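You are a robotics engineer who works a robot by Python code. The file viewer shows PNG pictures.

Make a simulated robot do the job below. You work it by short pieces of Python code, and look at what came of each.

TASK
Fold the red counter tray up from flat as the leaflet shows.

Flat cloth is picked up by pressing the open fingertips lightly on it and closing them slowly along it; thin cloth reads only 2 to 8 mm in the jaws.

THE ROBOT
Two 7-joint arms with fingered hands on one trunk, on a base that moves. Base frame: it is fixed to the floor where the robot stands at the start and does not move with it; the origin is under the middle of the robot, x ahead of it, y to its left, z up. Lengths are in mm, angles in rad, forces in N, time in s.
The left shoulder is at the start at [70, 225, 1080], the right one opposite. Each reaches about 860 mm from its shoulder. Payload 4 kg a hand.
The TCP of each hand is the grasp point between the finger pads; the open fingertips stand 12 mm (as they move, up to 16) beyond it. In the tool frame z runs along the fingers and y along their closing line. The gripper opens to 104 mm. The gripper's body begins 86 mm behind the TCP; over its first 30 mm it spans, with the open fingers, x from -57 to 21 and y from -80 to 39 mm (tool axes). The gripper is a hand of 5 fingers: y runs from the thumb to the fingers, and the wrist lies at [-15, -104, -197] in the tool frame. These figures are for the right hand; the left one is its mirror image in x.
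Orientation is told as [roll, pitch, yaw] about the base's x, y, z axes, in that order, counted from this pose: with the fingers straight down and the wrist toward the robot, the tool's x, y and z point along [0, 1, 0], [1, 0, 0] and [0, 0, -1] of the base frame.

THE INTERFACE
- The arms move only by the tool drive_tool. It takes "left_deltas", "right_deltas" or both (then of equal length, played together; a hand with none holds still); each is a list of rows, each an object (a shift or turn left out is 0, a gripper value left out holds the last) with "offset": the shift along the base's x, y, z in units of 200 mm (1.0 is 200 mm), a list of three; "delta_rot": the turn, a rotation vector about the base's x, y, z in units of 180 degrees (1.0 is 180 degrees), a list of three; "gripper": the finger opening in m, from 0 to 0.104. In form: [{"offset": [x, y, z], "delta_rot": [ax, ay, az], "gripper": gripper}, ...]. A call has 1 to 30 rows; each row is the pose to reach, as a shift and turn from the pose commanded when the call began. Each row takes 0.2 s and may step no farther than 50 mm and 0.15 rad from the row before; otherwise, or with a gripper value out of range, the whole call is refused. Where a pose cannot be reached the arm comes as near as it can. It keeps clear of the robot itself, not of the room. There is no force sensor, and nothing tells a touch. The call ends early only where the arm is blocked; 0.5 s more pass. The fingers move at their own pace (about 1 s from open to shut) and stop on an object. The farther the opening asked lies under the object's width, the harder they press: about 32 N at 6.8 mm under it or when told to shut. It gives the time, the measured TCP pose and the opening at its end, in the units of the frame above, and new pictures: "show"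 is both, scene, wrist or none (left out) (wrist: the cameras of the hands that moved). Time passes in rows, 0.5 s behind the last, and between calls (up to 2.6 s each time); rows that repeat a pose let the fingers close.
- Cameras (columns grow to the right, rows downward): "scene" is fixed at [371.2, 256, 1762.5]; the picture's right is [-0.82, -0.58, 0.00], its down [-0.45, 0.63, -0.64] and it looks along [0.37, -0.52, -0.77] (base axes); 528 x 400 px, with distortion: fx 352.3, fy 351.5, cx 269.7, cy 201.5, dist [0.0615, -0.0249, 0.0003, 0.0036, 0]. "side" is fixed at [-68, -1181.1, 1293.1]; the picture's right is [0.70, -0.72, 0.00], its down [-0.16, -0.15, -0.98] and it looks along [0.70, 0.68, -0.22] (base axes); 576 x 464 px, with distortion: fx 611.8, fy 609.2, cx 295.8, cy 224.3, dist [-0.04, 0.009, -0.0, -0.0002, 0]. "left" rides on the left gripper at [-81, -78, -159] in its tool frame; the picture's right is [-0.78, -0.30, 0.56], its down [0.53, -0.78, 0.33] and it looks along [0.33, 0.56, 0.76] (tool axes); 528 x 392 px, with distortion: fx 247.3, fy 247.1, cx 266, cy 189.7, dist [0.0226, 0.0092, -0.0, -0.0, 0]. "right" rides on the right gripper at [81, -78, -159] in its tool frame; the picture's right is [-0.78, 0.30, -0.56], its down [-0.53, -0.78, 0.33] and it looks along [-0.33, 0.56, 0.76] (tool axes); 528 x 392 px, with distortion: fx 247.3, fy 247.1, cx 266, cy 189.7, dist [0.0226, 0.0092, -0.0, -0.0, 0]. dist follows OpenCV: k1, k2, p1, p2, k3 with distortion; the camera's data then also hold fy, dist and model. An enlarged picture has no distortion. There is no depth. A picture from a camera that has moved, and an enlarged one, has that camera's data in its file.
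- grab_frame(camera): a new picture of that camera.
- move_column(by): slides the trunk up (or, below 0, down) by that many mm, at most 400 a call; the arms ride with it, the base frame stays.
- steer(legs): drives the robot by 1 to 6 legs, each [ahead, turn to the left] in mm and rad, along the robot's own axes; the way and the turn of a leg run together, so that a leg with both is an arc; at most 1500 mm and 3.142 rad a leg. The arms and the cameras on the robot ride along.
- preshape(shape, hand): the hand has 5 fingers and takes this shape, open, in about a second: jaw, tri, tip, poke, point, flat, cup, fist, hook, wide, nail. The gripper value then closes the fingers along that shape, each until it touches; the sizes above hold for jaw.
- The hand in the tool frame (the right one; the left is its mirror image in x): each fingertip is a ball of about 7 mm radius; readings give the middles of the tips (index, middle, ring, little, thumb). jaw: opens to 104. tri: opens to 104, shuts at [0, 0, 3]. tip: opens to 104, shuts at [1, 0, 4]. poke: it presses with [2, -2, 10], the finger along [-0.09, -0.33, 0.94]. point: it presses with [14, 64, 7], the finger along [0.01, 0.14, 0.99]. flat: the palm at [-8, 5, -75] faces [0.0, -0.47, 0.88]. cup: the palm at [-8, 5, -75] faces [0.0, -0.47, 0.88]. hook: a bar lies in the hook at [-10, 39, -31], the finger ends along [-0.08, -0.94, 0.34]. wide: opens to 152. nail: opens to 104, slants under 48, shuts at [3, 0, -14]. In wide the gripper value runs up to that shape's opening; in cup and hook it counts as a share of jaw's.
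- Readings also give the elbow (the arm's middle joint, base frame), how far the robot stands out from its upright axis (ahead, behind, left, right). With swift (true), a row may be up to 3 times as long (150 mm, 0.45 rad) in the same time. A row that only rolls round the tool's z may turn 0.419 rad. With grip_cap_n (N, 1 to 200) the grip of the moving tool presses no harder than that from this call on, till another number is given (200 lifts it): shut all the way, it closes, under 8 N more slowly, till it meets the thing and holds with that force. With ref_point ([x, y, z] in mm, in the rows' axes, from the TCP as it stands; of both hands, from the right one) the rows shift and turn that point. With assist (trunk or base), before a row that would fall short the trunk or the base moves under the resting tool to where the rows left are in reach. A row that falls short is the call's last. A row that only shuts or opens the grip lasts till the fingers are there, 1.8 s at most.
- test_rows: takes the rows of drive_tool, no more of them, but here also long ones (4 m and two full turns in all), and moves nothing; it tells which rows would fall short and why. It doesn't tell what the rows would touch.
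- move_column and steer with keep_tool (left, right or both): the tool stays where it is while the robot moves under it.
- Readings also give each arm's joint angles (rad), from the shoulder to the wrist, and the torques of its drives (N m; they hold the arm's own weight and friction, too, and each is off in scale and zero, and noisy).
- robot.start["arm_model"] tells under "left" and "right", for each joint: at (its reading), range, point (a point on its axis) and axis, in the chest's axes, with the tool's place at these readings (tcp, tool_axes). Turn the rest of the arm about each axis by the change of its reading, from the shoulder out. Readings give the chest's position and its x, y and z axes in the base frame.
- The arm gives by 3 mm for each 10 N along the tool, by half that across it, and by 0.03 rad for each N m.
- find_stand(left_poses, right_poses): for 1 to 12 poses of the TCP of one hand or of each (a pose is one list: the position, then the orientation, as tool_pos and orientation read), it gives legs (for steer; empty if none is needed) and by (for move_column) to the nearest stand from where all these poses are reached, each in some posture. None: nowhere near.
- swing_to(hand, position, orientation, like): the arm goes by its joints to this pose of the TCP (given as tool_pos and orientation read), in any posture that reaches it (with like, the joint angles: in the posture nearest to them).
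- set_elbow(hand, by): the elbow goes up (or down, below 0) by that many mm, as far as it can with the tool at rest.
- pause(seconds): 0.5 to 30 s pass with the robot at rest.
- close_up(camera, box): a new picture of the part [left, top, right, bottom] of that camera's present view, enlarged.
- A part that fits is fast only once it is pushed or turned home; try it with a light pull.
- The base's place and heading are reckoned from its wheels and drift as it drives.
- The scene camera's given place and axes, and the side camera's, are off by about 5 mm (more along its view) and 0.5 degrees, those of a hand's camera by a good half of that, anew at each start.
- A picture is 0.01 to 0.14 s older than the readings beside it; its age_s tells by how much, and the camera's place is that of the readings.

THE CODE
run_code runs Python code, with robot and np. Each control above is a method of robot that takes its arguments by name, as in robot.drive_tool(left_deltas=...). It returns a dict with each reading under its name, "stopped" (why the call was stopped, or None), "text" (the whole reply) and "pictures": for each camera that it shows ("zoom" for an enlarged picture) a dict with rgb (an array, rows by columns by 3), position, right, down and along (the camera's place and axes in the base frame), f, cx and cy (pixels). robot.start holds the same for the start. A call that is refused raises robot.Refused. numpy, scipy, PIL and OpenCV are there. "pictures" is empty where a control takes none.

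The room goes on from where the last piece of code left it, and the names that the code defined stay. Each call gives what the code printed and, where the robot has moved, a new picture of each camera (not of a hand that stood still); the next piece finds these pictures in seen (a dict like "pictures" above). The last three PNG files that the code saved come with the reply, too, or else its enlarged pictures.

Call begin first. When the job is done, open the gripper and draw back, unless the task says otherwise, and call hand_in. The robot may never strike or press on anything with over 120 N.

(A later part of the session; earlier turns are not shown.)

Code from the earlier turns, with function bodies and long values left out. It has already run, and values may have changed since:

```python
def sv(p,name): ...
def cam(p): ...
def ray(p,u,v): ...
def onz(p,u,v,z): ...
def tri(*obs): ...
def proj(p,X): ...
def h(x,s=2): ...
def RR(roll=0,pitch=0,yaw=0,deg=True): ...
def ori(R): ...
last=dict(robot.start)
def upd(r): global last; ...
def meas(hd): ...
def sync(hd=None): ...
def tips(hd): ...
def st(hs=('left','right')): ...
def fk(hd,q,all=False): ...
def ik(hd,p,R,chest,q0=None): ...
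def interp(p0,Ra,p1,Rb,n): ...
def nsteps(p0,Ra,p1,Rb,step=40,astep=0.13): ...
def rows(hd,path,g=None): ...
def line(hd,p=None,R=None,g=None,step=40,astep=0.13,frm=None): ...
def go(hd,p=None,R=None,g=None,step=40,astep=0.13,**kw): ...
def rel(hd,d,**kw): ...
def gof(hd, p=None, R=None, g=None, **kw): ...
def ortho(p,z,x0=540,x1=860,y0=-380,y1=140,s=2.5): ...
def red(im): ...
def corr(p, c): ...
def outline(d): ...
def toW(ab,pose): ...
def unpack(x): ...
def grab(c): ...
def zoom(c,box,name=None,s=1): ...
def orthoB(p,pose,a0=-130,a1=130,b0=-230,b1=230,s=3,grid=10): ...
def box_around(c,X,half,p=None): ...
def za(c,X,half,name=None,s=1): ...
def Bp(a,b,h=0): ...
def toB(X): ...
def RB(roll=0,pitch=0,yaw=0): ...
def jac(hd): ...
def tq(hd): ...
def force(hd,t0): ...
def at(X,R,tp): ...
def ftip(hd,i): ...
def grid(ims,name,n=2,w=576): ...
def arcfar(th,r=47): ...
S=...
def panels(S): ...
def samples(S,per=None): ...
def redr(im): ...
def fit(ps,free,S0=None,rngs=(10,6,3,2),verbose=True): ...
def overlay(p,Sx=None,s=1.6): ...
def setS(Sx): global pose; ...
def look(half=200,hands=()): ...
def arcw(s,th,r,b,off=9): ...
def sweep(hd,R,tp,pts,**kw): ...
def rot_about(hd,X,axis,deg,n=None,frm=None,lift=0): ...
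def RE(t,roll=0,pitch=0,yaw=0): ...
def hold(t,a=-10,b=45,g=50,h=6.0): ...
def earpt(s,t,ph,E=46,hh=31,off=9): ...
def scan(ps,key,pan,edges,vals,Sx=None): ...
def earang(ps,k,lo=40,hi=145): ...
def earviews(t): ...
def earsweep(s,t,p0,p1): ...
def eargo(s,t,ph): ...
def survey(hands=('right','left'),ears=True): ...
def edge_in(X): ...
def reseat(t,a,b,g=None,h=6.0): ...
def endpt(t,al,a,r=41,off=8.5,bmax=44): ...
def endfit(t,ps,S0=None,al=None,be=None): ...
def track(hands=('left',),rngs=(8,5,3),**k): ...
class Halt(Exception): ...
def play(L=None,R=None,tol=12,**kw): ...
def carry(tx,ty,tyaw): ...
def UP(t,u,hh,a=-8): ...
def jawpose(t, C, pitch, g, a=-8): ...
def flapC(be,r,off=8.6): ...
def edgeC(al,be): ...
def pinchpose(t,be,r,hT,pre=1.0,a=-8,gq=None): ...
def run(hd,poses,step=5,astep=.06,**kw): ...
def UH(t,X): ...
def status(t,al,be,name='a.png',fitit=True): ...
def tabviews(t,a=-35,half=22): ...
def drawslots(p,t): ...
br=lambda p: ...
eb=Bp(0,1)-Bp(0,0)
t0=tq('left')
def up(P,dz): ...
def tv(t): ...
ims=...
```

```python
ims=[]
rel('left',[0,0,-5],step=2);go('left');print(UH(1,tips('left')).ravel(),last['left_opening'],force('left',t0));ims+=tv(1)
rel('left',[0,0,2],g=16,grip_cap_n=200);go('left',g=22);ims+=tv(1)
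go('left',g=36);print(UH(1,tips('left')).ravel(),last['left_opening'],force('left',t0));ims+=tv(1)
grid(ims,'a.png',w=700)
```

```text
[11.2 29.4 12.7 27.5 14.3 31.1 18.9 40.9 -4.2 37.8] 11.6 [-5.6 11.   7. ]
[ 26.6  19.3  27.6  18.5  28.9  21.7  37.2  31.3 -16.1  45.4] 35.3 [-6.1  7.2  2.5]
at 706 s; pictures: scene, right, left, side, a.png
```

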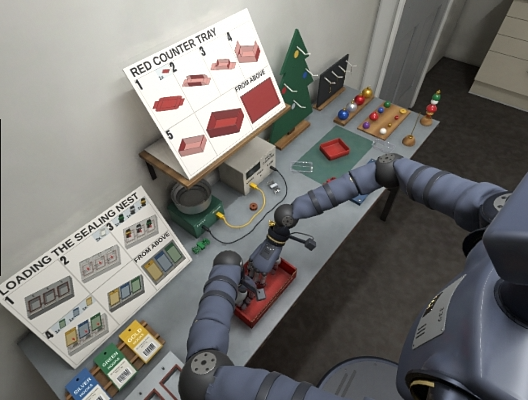

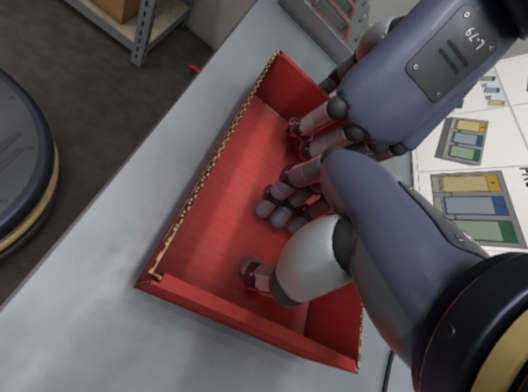

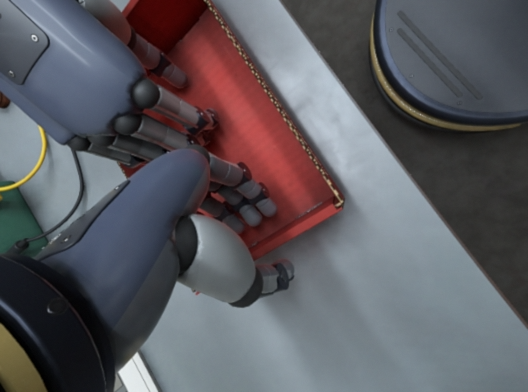

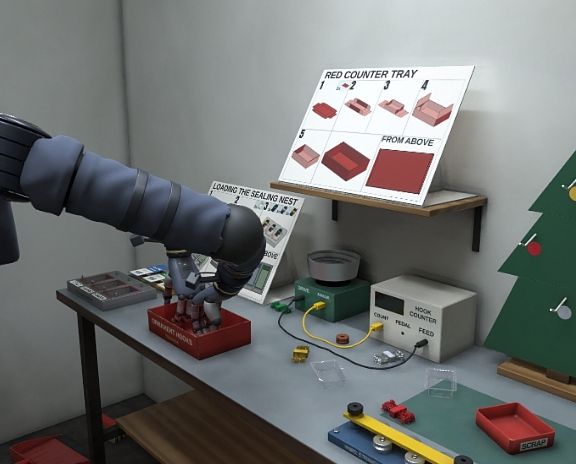

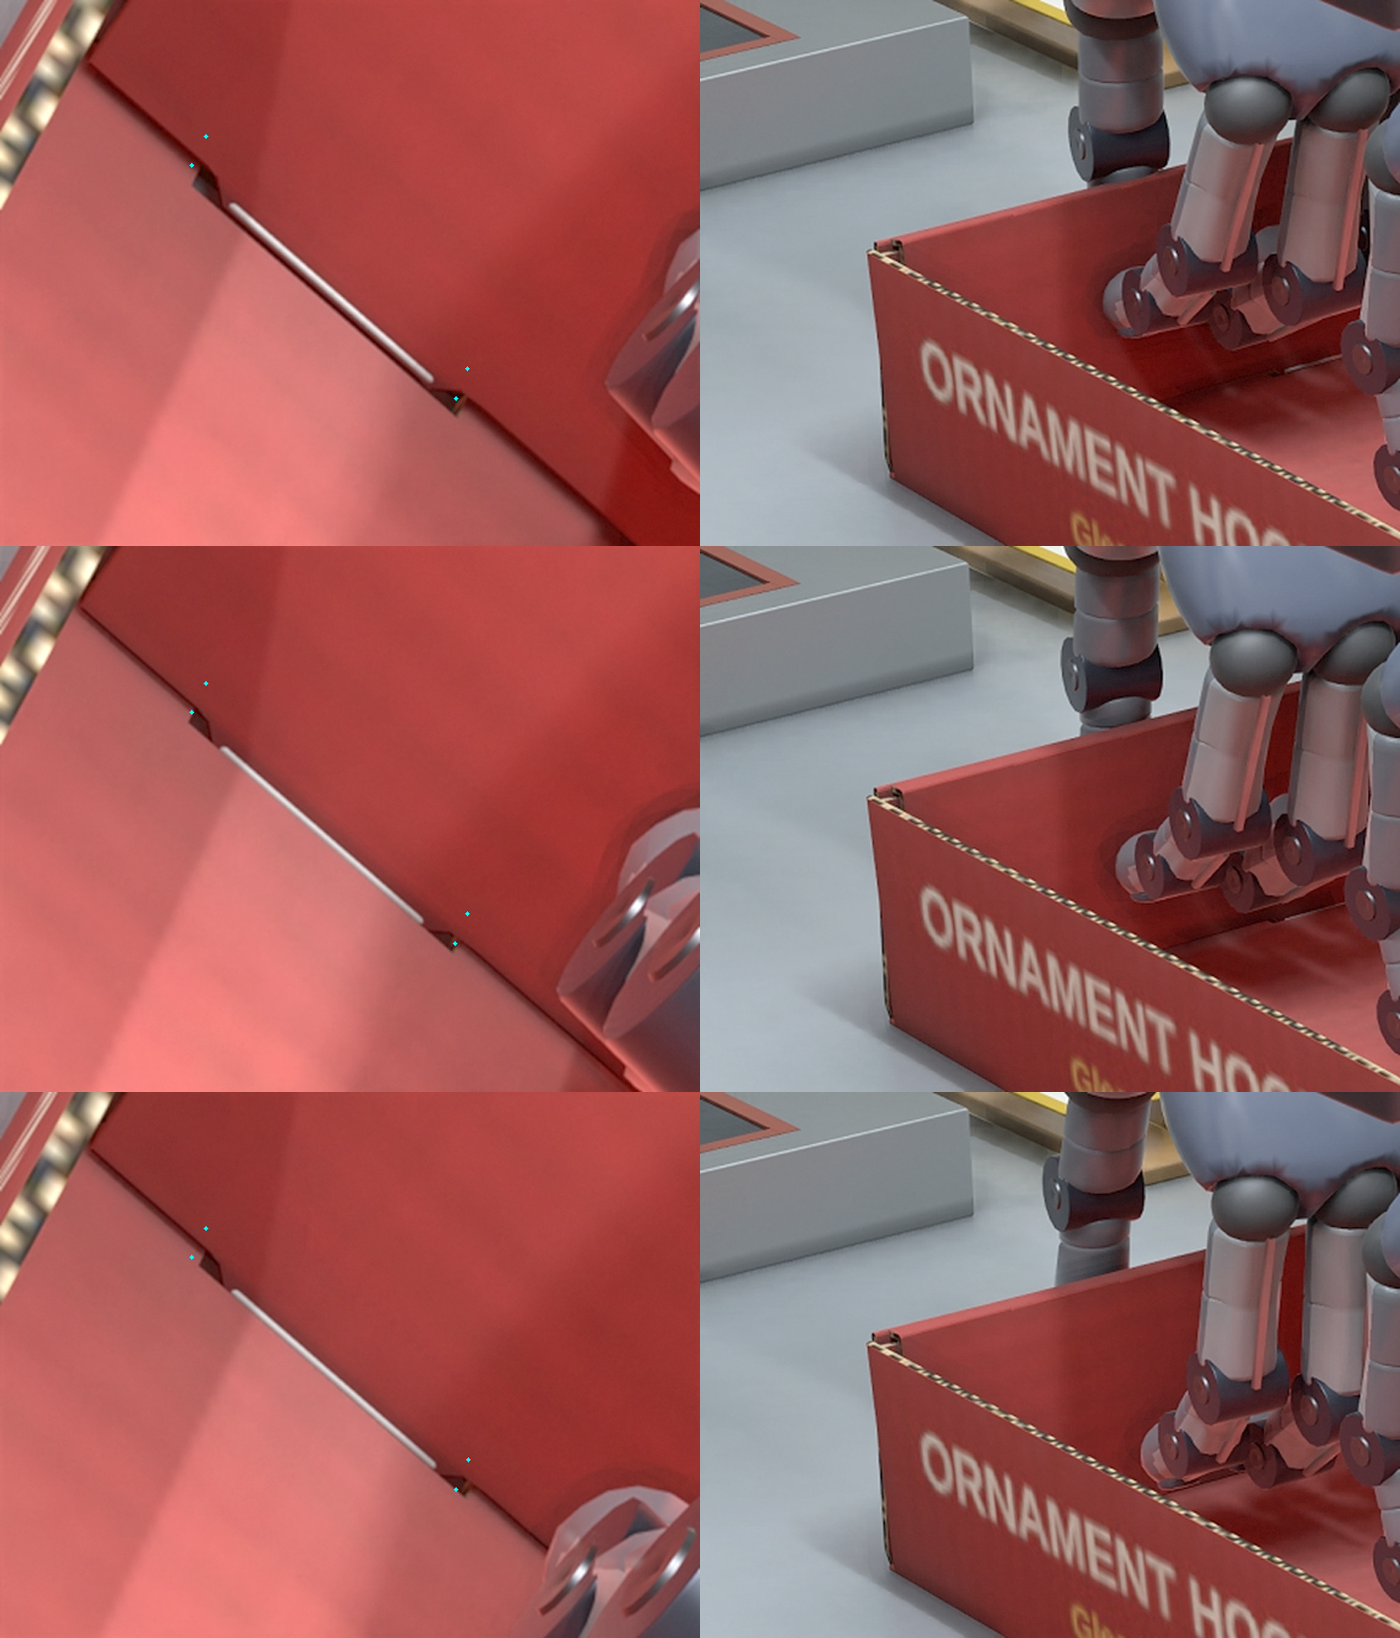

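```python
st()
run('left',[(UP(1,3,42),RE(1,0,15,90),44),(UP(1,2,70),RE(1,0,0,90),44)],step=6)
go('left',UP(1,-30,150),RE(1,0,0,85),step=20)
st()
print(S)
```

```text
left pos [700.  -27.1 776.2] err [ 1.3 -0.6  0.5] ori [ -0.2  30.  -94.8] open 35.3 jaw q [1.344, 0.321, -1.864, 1.285, 1.539, -1.07, -0.672]
right pos [ 691.9 -170.7  753. ] err [1.3 2.6 6.5] ori [ 0.1 -0.1 85.8] open 34.8 jaw q [1.133, 0.515, -1.67, 1.33, 1.81, -0.705, -0.939]
left pos [699.9   9.8 893.5] err [-1.8 -0.5  2. ] ori [  0.2  -0.4 -89.7] open 42.4 jaw q [1.33, 0.752, -1.546, 1.531, 1.932, -0.995, -0.977]
right pos [ 691.9 -170.4  753.4] err [1.3 2.9 6.9] ori [ 0.1  0.1 85.8] open 33.0 jaw q [1.14, 0.517, -1.672, 1.339, 1.806, -0.707, -0.929]
{'x': 698.523549129861, 'y': -126.2178681988275, 'z': 740.0, 'yaw': -4.6897831666149745, 'rx': 0, 'ry': 0, 'F': 88.0, 'N': 84.5, 'eFL': 93.0, 'eFR': 93.5, 'eNL': 92.5, 'eNR': 88.0, 'L': 91, 'R': 90, 'L1': 65, 'L2': 65, 'R1': 90, 'R2': 90}
at 710 s; pictures: scene, left, side
```

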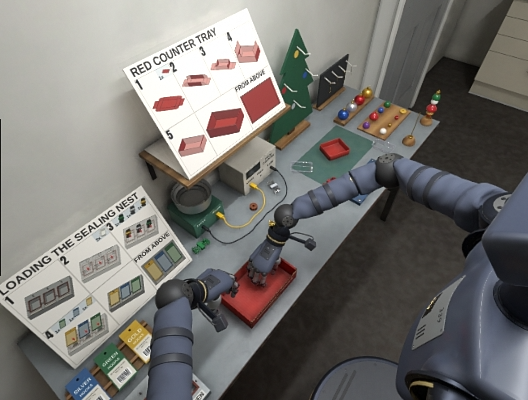

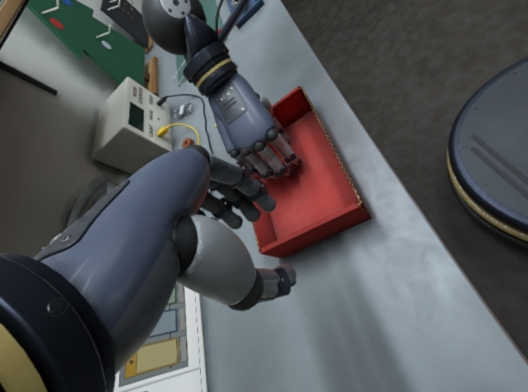

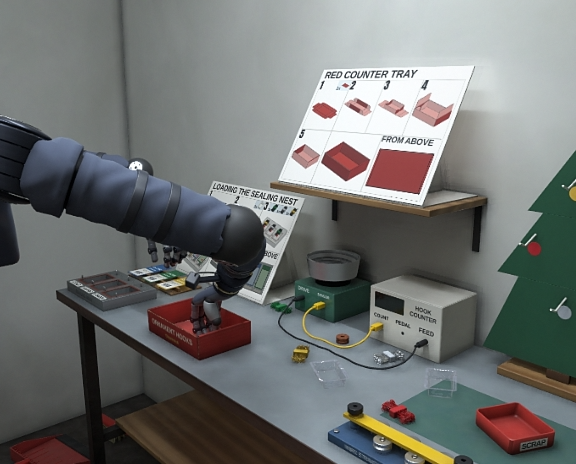

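```python
import inspect
S.update(L=90,L1=90,L2=90)
r=survey(ears=False)
print(r)
print(S)
```

```text
{'x': 697.6, 'y': -128.5, 'yaw': -4.5} med 0.85 [104, 140, 114, 126]
t 710.1 {'x': 697.6, 'y': -128.5, 'z': 740.0, 'yaw': -4.5, 'rx': 0, 'ry': 0, 'F': 88.0, 'N': 86.5, 'eFL': 93.0, 'eFR': 93.5, 'eNL': 92.5, 'eNR': 88.0, 'L': 90, 'R': 90, 'L1': 90, 'L2': 90, 'R1': 90, 'R2': 90}
[{'position': array([ 373.9,  253.6, 1759.7]), 'right': array([-0.8, -0.6, -0. ]), 'down': array([-0.4,  0.6, -0.6]), 'along': array([ 0.4, -0.5, -0.8]), 'f': 1783.1, 'cx': 324.3, 'cy': -218.1, 'age_s': 0.022, 'rgb': array([[[ 15,  43,  21],
        [ 51,  75,  56],
        [ 84,  99,  86],
        ...,
        [ 33,  35,  38],
        [ 35,  35,  39],
        [ 33,  33,  37]],

       [[ 63,  84,  68],
        [ 59,  76,  64],
        [ 26,  37,  30],
        ...,
        [ 34,  35,  38],
        [ 35,  35,  39],
        [ 34,  36,  39]],

       [[ 53,  66,  58],
        [ 22,  32,  27],
        [ 31,  37,  35],
        ...,
        [ 34,  34,  38],
        [ 35,  35,  39],
        [ 35,  36,  39]],

       ...,

       [[105, 110, 112],
        [106, 111, 113],
        [108, 112, 114],
        ...,
        [ 28,  25,  22],
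        [ 29,  26,  23],
        [ 29,  25,  22]],

       [[103, 110, 110],
        [106, 111, 113],
        [106, 110, 112],
        ...,
        [ 29,  26,  23],
        [ 30,  26,  23],
        [ 31,  26,  23]],

       [[105, 112, 111],
        [105, 110, 112],
        [108, 112, 115],
        ...,
        [ 30,  27,  22],
        [ 31,  27,  23],
        [ 30,  24,  22]]], shape=(399, 528, 3), dtype=uint8)}, {'position': array([  -78.8, -1184.4,  1292.4]), 'right': array([ 0.7, -0.7,  0. ]), 'down': array([-0.2, -0.2, -1. ]), 'along': array([ 0.7,  0.7, -0.2]), 'f': 2925.6, 'cx': 757.0, 'cy': -257.1, 'age_s': 0.047, 'rgb': array([[[ 65,  59,  55],
        [ 66,  61,  56],
        [ 65,  61,  55],
        ...,
        [100, 106, 107],
        [112, 119, 119],
        [ 71,  76,  76]],

       [[ 65,  59,  55],
        [ 65,  60,  55],
        [ 65,  60,  55],
        ...,
        [ 99, 106, 107],
        [118, 126, 125],
        [ 36,  46,  43]],

       [[ 64,  59,  54],
        [ 66,  61,  56],
        [ 66,  60,  56],
        ...,
        [110, 117, 117],
        [ 84,  94,  91],
        [ 38,  53,  45]],

       ...,

       [[ 63,  65,  63],
        [ 64,  66,  64],
        [ 62,  64,  62],
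        ...,
        [113, 124, 130],
        [113, 124, 130],
        [113, 123, 130]],

       [[ 63,  66,  63],
        [ 63,  66,  64],
        [ 62,  65,  63],
        ...,
        [113, 125, 131],
        [112, 124, 130],
        [113, 123, 130]],

       [[ 61,  64,  60],
        [ 63,  67,  63],
        [ 62,  65,  62],
        ...,
        [113, 125, 131],
        [113, 124, 130],
        [114, 124, 131]]], shape=(461, 576, 3), dtype=uint8)}, {'position': array([ 603.1, -242.3,  913.7]), 'right': array([0.8, 0.2, 0.6]), 'down': array([ 0.5, -0.8, -0.3]), 'along': array([ 0.4,  0.5, -0.8]), 'f': 276.9, 'cx': 241.1, 'cy': 195.9, 'age_s': 0.041, 'rgb': array([[[ 40,  37,  33],
        [ 40,  37,  34],
        [ 39,  36,  33],
        ...,
        [ 61,  53,  49],
        [ 60,  54,  49],
        [ 49,  45,  40]],

       [[ 38,  36,  33],
        [ 40,  37,  34],
        [ 38,  35,  32],
        ...,
        [ 55,  50,  45],
        [ 52,  48,  44],
        [ 37,  34,  31]],

       [[ 39,  37,  35],
        [ 39,  36,  34],
        [ 39,  35,  33],
        ...,
        [ 44,  41,  37],
        [ 36,  33,  31],
        [ 20,  18,  17]],

       ...,

       [[121, 124, 129],
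        [119, 122, 127],
        [118, 121, 127],
        ...,
        [ 13,   8,   9],
        [ 14,  10,  11],
        [ 13,  10,  11]],

       [[122, 125, 129],
        [120, 123, 128],
        [119, 123, 127],
        ...,
        [ 14,  10,  10],
        [ 13,  10,  11],
        [ 13,  11,  12]],

       [[120, 124, 128],
        [120, 123, 128],
        [119, 123, 127],
        ...,
        [ 12,   8,   9],
        [ 14,  10,  12],
        [ 13,  10,  12]]], shape=(393, 528, 3), dtype=uint8)}, {'position': array([ 618.4,   84.9, 1054.7]), 'right': array([-0.8,  0.3, -0.6]), 'down': array([ 0.5,  0.8, -0.3]), 'along': array([ 0.3, -0.5, -0.8]), 'f': 482.8, 'cx': 217.5, 'cy': 236.8, 'age_s': 0.033, 'rgb': array([[[113,  88,  61],
        [119,  94,  67],
        [106,  83,  58],
        ...,
        [ 53,  52,  51],
        [ 54,  53,  51],
        [ 55,  53,  51]],

       [[113,  88,  61],
        [119,  94,  67],
        [106,  82,  57],
        ...,
        [ 52,  52,  50],
        [ 53,  52,  50],
        [ 55,  53,  51]],

       [[112,  88,  61],
        [118,  92,  66],
        [107,  83,  58],
        ...,
        [ 50,  50,  48],
        [ 52,  51,  49],
        [ 53,  52,  49]],

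       ...,

       [[ 37,  41,  45],
        [ 38,  42,  46],
        [ 36,  40,  44],
        ...,
        [123, 134, 143],
        [126, 136, 145],
        [128, 138, 146]],

       [[ 37,  41,  45],
        [ 38,  42,  45],
        [ 36,  41,  44],
        ...,
        [123, 133, 142],
        [126, 135, 144],
        [127, 137, 145]],

       [[ 39,  43,  47],
        [ 40,  43,  47],
        [ 36,  39,  42],
        ...,
        [124, 133, 142],
        [127, 135, 144],
        [126, 136, 144]]], shape=(393, 528, 3), dtype=uint8)}]
{'x': 697.583053313903, 'y': -128.4810783017144, 'z': 740.0, 'yaw': -4.5102885325377535, 'rx': 0, 'ry': 0, 'F': 88.0, 'N': 86.5, 'eFL': 93.0, 'eFR': 93.5, 'eNL': 92.5, 'eNR': 88.0, 'L': 90, 'R': 90, 'L1': 90, 'L2': 90, 'R1': 90, 'R2': 90}
at 710 s; pictures: 1451_zoom.png, 1453_zoom.png, 1455_zoom.png
```

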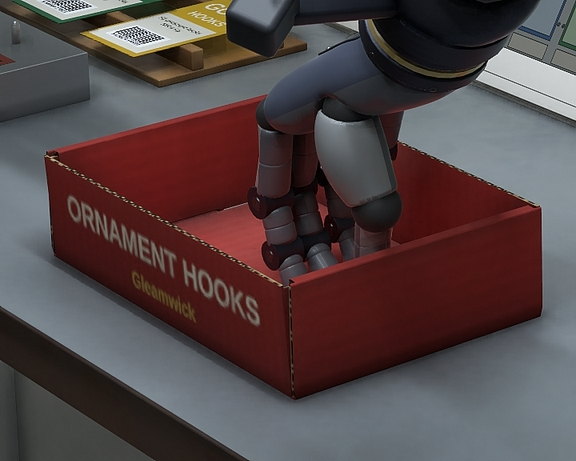

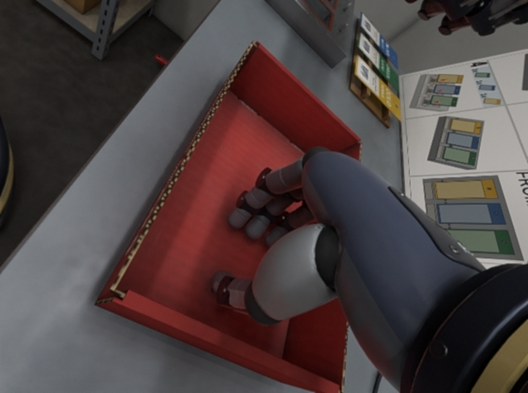

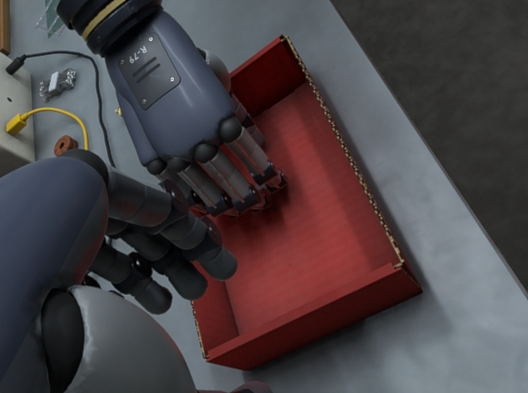

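```python
ims=[br(za('right',UP(1,8,2,-35),22)),br(za('right',UP(1,8,2,35),30)),br(za('left',UP(-1,8,2,-35),25)),br(za('left',UP(1,2,50,-62),22)),br(za('left',UP(-1,2,50,-62),25)),br(za('right',UP(-1,2,50,-62),18))]
grid(ims,'a.png',w=3)
```

```text
at 710 s; pictures: none, as the robot has not moved
```

```python
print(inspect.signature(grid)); print([type(i) for i in ims])
from PIL import Image
def mk(ims,name,cols=3,w=500):
    A=[Image.fromarray(i['rgb'] if isinstance(i,dict) else np.asarray(i)) for i in ims]
    A=[a.resize((w,int(w*a.height/a.width))) for a in A]
    H=max(a.height for a in A);rows=(len(A)+cols-1)//cols
    o=Image.new('RGB',(cols*w,rows*H))
    for k,a in enumerate(A): o.paste(a,((k%cols)*w,(k//cols)*H))
    o.save(name)
mk(ims,'b1.png')
```

```text
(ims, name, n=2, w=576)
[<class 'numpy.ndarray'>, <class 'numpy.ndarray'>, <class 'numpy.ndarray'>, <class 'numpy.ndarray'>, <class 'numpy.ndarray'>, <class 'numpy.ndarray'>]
at 710 s; pictures: b1.png
```

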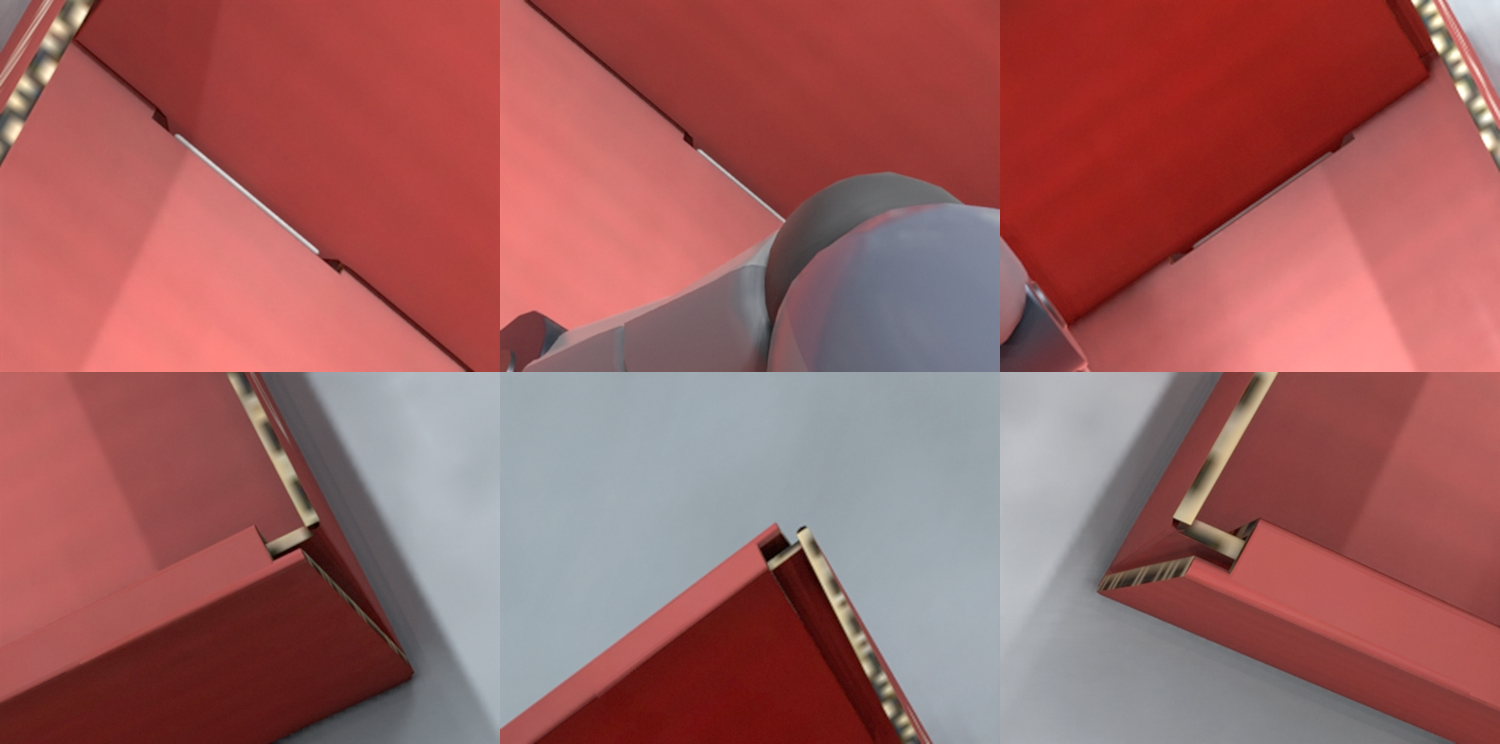

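```python
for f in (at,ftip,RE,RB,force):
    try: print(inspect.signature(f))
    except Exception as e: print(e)
go('left',UP(1,-30,175),RE(1,0,0,85),step=20)
upd(robot.preshape(shape='point',hand='left'))
sync('left')
st()
print('tips',[toB(ftip('left',i)) for i in range(5)])
Rp=RE(1,0,0,20)
print(Rp, RE(1,0,0,0))
p,R=meas('left')
tp=R.T@(ftip('left',0)-p);print('index in tool',tp)
print('target TCP',toB(at(Bp(-92,45,150),Rp,tp)))
print('cam',toB(at(Bp(-92,45,40),Rp,tp)+Rp@np.array([-81,-78,-159])), 'right cam',toB(grab('right')['position']))
```

```text
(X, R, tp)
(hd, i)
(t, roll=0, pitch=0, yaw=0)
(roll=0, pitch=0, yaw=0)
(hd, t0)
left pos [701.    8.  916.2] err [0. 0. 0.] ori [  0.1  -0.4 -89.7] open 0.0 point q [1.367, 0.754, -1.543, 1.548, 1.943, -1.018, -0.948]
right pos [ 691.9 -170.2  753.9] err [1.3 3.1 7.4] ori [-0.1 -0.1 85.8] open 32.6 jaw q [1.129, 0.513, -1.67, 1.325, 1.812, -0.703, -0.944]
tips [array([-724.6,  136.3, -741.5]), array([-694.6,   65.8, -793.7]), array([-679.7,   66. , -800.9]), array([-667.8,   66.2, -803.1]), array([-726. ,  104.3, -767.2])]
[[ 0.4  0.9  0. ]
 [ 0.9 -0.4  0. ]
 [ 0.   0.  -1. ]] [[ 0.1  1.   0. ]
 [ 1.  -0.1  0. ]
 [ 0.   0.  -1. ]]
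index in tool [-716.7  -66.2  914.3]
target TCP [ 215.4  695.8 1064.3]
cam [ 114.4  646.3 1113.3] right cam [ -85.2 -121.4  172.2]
at 712 s; pictures: scene, left, side
```

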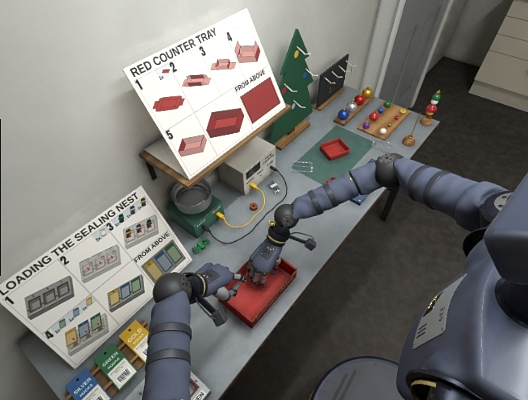

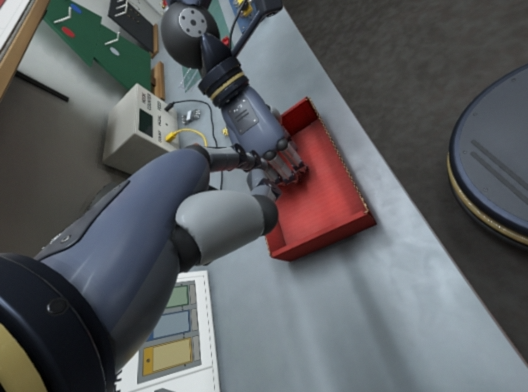

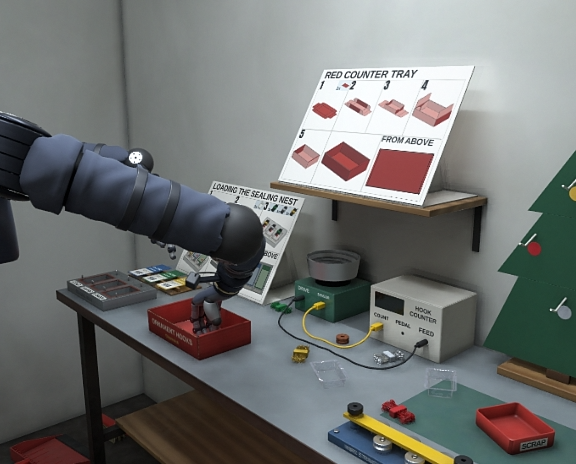

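```python
tp=np.array(ftip('left',0));print(tp)
Rp=RE(1,0,0,5)
tgt=at(Bp(-95,40,175),Rp,tp);print(toB(tgt))
go('left',Bp(-120,125,178),RE(1,0,0,60),step=20,astep=.08)
go('left',tgt,Rp,step=20,astep=.08)
gof('left',at(Bp(-95,40,90),Rp,tp),Rp,step=15)
st()
p,R=meas('left');print('index',toB(p+R@tp))
```

```text
[-14.1  64.4   0. ]
[-157.9   59.7  175. ]
left pos [545.4 -57.4 832.1] err [ 0.6 -0.8  0.6] ori [-0.2  0.1 -9.7] open 0.0 point q [1.068, 0.614, -1.761, 2.299, 0.3, -1.52, 1.618]
right pos [ 692.6 -168.4  753.7] err [2.  4.9 7.2] ori [-0.1  0.2 85.8] open 32.8 jaw q [1.138, 0.515, -1.674, 1.333, 1.806, -0.707, -0.932]
index [-94.4  39.   90.6]
at 720 s; pictures: scene, left, side
```

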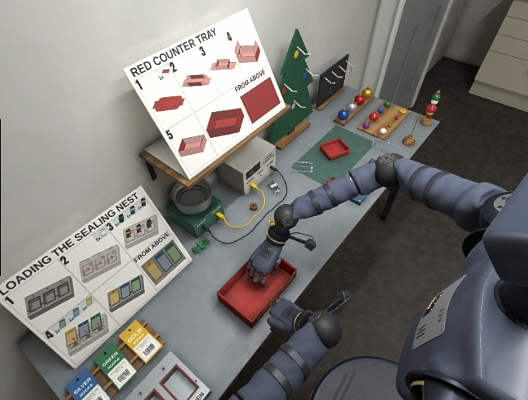

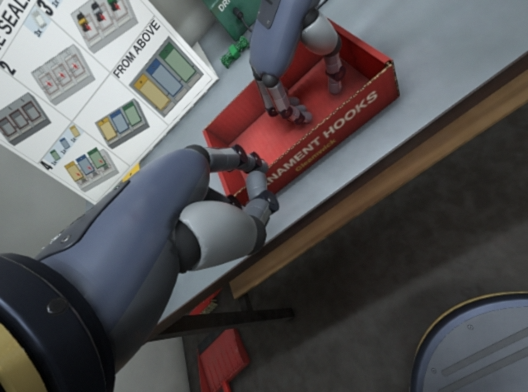

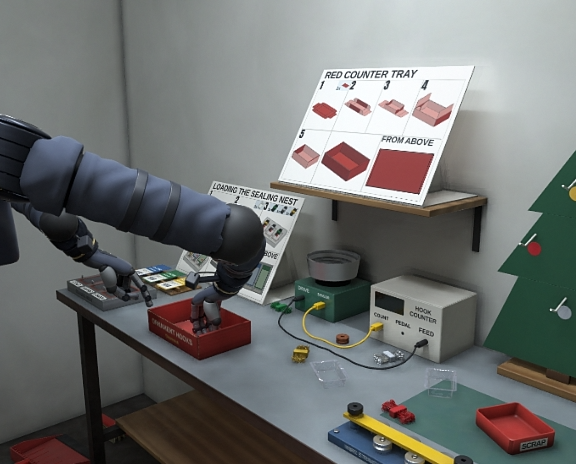

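```python
_=survey(ears=False)
gof('left',at(Bp(-90,25,38),Rp,tp),Rp,step=10)
t0=tq('left')
ims=[br(za('right',UP(-1,2,50,-64),14))]
for a in (-80,-76,-73):
    go('left',at(Bp(a,25,38),Rp,tp),Rp,step=3)
    p,R=meas('left');print(a,'index',toB(p+R@tp),force('left',t0))
    ims.append(br(za('right',UP(-1,2,50,-64),14)))
mk(ims,'b2.png',cols=2)
```

```text
{'x': 697.5, 'y': -128.6, 'yaw': -4.5} med 0.86 [118, 145, 124, 84]
t 719.8 {'x': 697.5, 'y': -128.6, 'z': 740.0, 'yaw': -4.5, 'rx': 0, 'ry': 0, 'F': 87.5, 'N': 87.0, 'eFL': 93.0, 'eFR': 93.5, 'eNL': 92.5, 'eNR': 88.0, 'L': 90, 'R': 90, 'L1': 90, 'L2': 90, 'R1': 90, 'R2': 90}
-80 index [-78.9  26.5  36.2] [-0.1  0.3  1.8]
-76 index [-74.8  25.9  36.8] [-0.4  1.9  2.3]
-73 index [-73.5  25.7  36.3] [-2.1  1.6  2.1]
at 726 s; pictures: scene, left, side, b2.png
```

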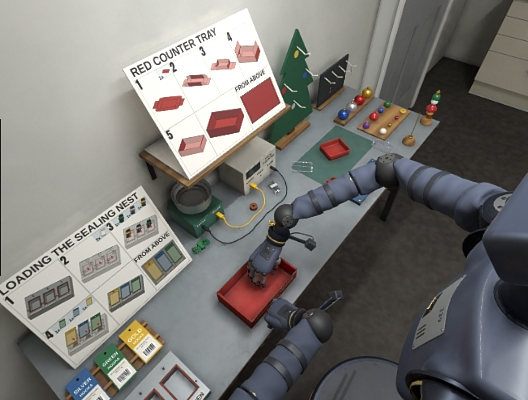

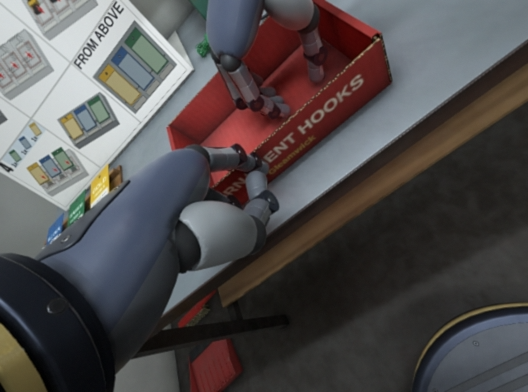

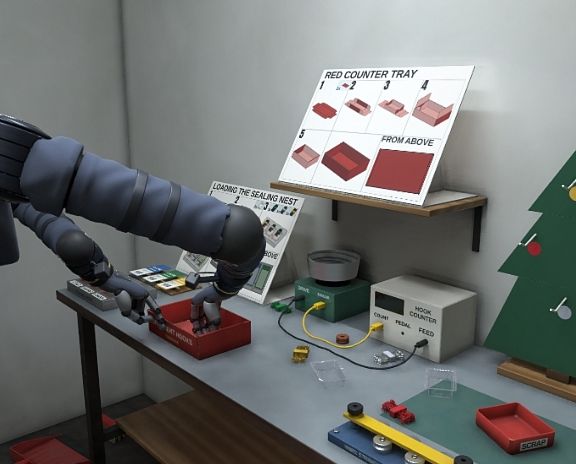

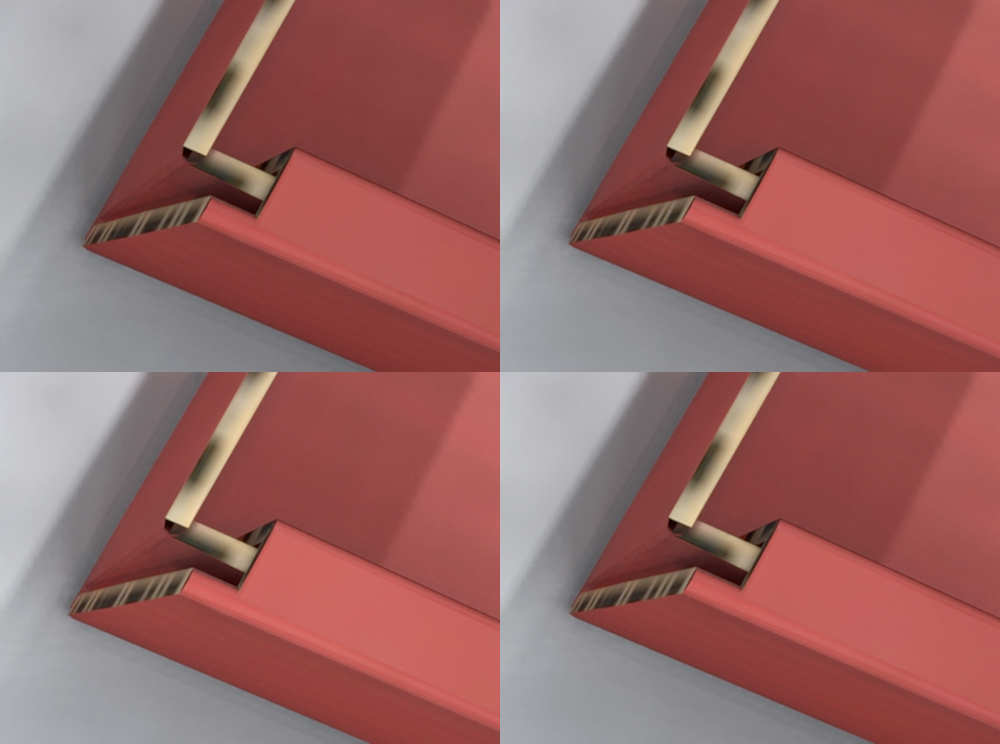

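```python
ims=[]
for a in (-71,-69.5,-68):
    go('left',at(Bp(a,25,38),Rp,tp),Rp,step=3)
    p,R=meas('left');f=force('left',t0);print(a,'index',toB(p+R@tp),f)
    ims.append(br(za('right',UP(-1,2,50,-64),14)))
    if np.linalg.norm(f)>7: break
mk(ims,'b2.png',cols=2)
```

```text
-71 index [-71.5  25.5  37.7] [-4.5  0.9  1.6]
-69.5 index [-70.3  24.4  36.9] [-4.4  1.2  2.6]
-68 index [-68.9  26.7  37.2] [-4.3  0.5 -0.5]
at 728 s; pictures: scene, left, side, b2.png
```

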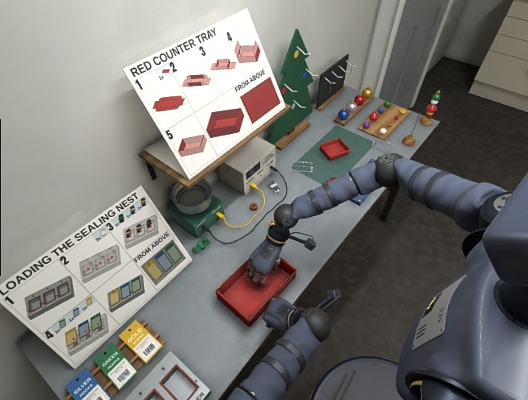

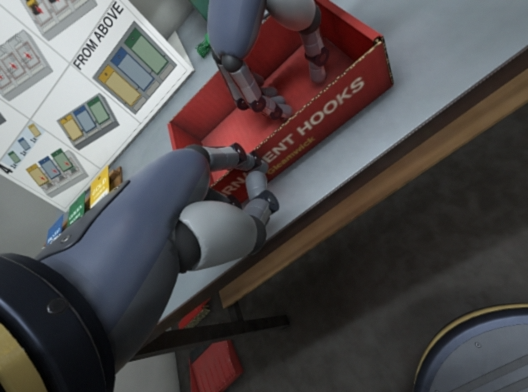

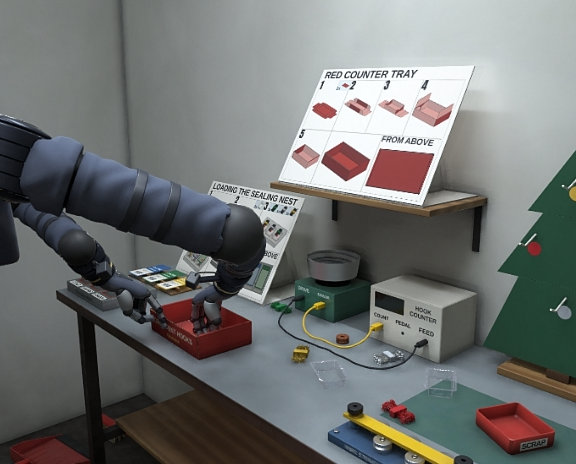

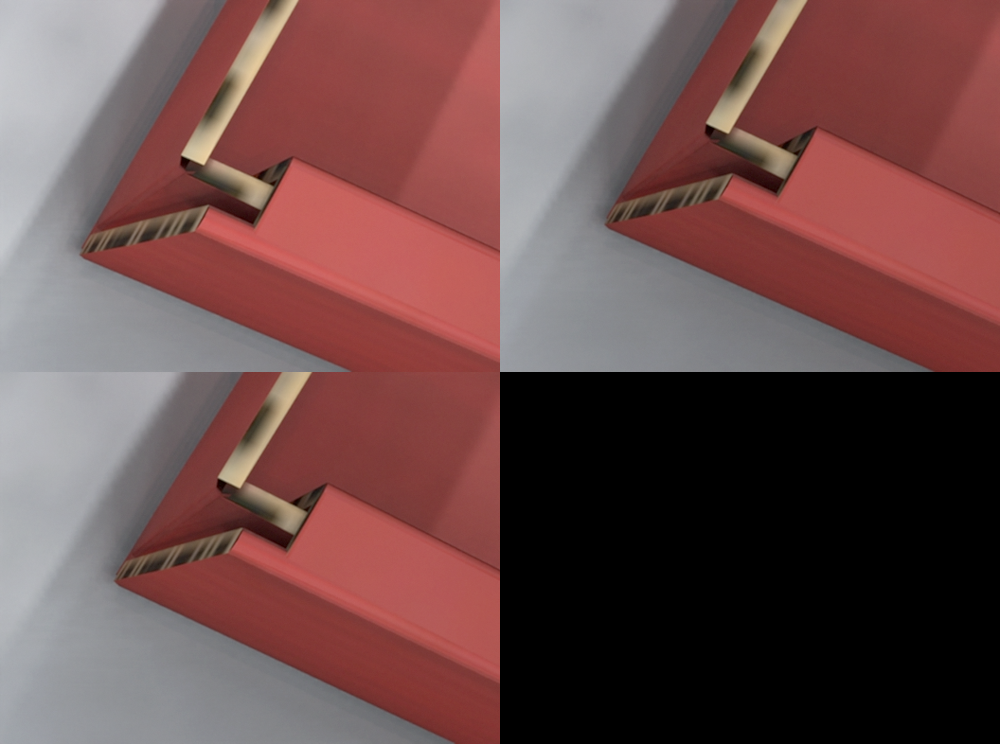

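```python
go('left',at(Bp(-95,25,38),Rp,tp),Rp,step=6)
go('left',at(Bp(-95,40,160),Rp,tp),Rp,step=20)
_=survey(ears=False)
st()
sync('right')
rel('right',[0,0,20],step=5)
rel('right',[0,0,130],step=15)
st()
_=survey(ears=False)
```

```text
{'x': 701.1, 'y': -128.5, 'yaw': -6.3} med 0.74 [100, 140, 116, 93]
t 730.8 {'x': 701.1, 'y': -128.5, 'z': 740.0, 'yaw': -6.3, 'rx': 0, 'ry': 0, 'F': 88.0, 'N': 86.5, 'eFL': 93.0, 'eFR': 93.5, 'eNL': 92.5, 'eNR': 88.0, 'L': 90, 'R': 90, 'L1': 90, 'L2': 90, 'R1': 90, 'R2': 90}
left pos [546.7 -54.7 900.7] err [ 1.9  2.  -0.8] ori [ 0.1  0.2 -9.6] open 96.0 point q [1.176, 0.616, -1.63, 2.414, 0.501, -1.648, 1.583]
right pos [ 693.6 -171.1  754.2] err [3.  2.2 7.7] ori [-0.1  0.1 85.9] open 30.9 jaw q [1.136, 0.513, -1.672, 1.33, 1.808, -0.707, -0.937]
left pos [546.8 -54.3 899. ] err [ 2.   2.4 -2.5] ori [ 0.2  0.3 -9.6] open 96.0 point q [1.173, 0.616, -1.634, 2.41, 0.496, -1.646, 1.583]
right pos [ 689.8 -171.3  896.8] err [-3.8 -0.2 -7.4] ori [ 0.2  0.  86. ] open 32.0 jaw q [1.389, 0.63, -1.641, 1.595, 1.82, -0.86, -0.693]
{'x': 700.6, 'y': -129.6, 'yaw': -6.4} med 0.77 [109, 157, 124, 107]
t 734.2 {'x': 700.6, 'y': -129.6, 'z': 740.0, 'yaw': -6.4, 'rx': 0, 'ry': 0, 'F': 88.5, 'N': 86.5, 'eFL': 93.0, 'eFR': 93.5, 'eNL': 92.5, 'eNR': 88.0, 'L': 90, 'R': 90, 'L1': 90, 'L2': 90, 'R1': 90, 'R2': 90}
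at 734 s; pictures: scene, right, left, side, 1544_zoom.png, 1546_zoom.png, 1548_zoom.png
```

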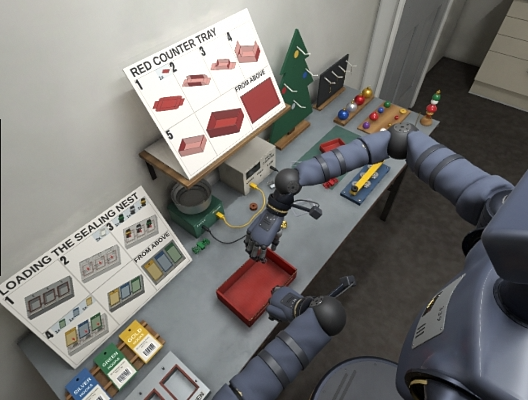

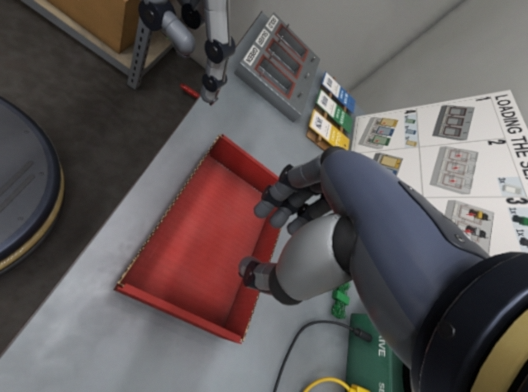

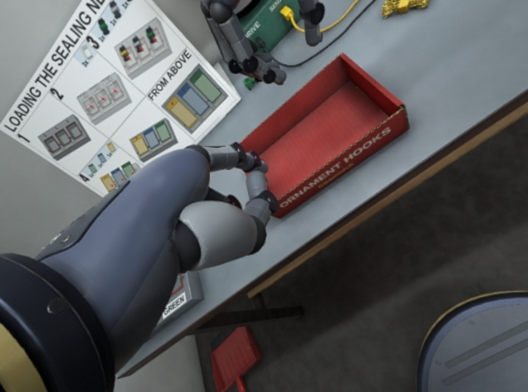

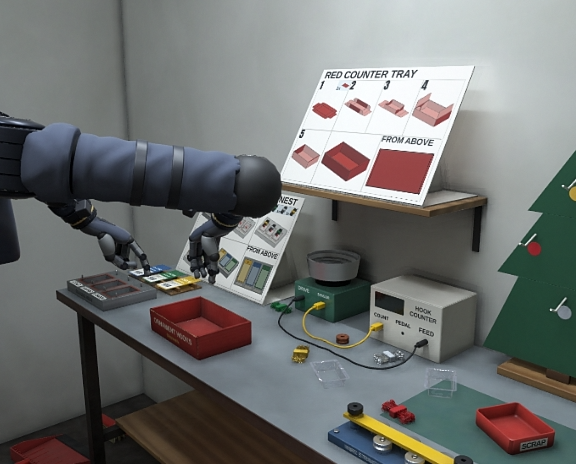

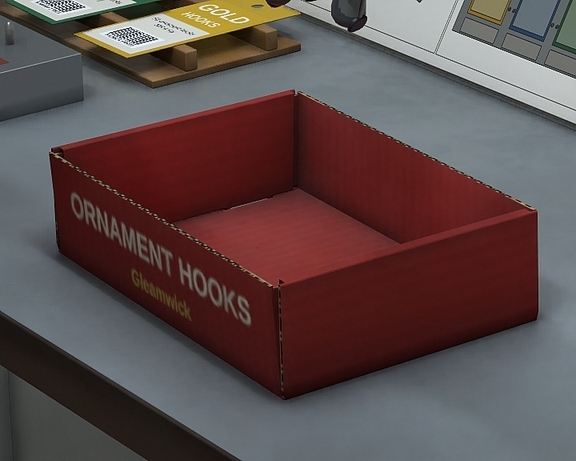

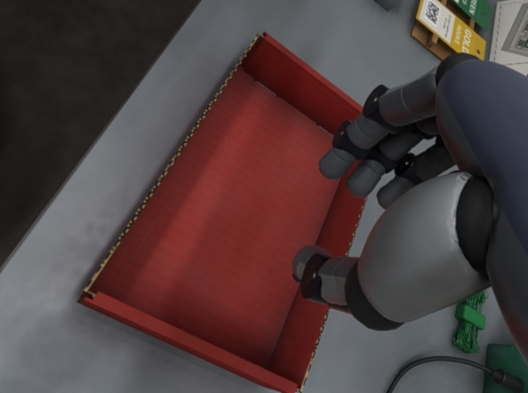

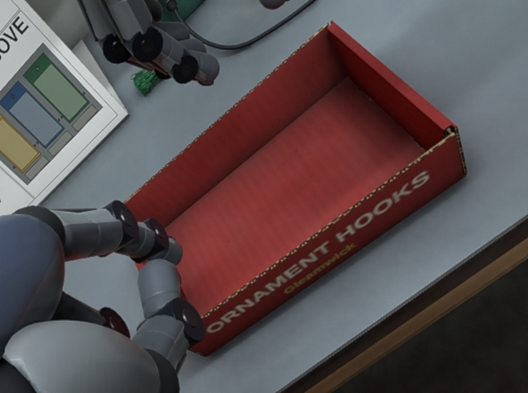

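```python
upd(robot.pause(seconds=8))
_=survey(ears=False)
ims=[br(za('right',UP(1,8,2,-35),28)),br(za('right',UP(1,8,2,35),28)),br(za('side',UP(1,8,10,35),45)),br(za('left',UP(-1,8,2,35),28)),br(za('scene',UP(-1,8,2,-35),40)),br(za('scene',UP(-1,8,2,35),40))]
mk(ims,'c1.png')
z=robot.close_up(camera='side',box=[280,60,480,215])['pictures']['zoom']['rgb']
z2=robot.close_up(camera='scene',box=[195,235,320,335])['pictures']['zoom']['rgb']
mk([z,z2],'c2.png',cols=2,w=700)
```

```text
{'x': 700.6, 'y': -130.7, 'yaw': -6.5} med 0.56 [114, 156, 121, 109]
t 742.2 {'x': 700.6, 'y': -130.7, 'z': 740.0, 'yaw': -6.5, 'rx': 0, 'ry': 0, 'F': 88.5, 'N': 86.0, 'eFL': 93.0, 'eFR': 93.5, 'eNL': 92.5, 'eNR': 88.0, 'L': 90, 'R': 90, 'L1': 90, 'L2': 90, 'R1': 90, 'R2': 90}
at 742 s; pictures: scene, side, c1.png, c2.png
```

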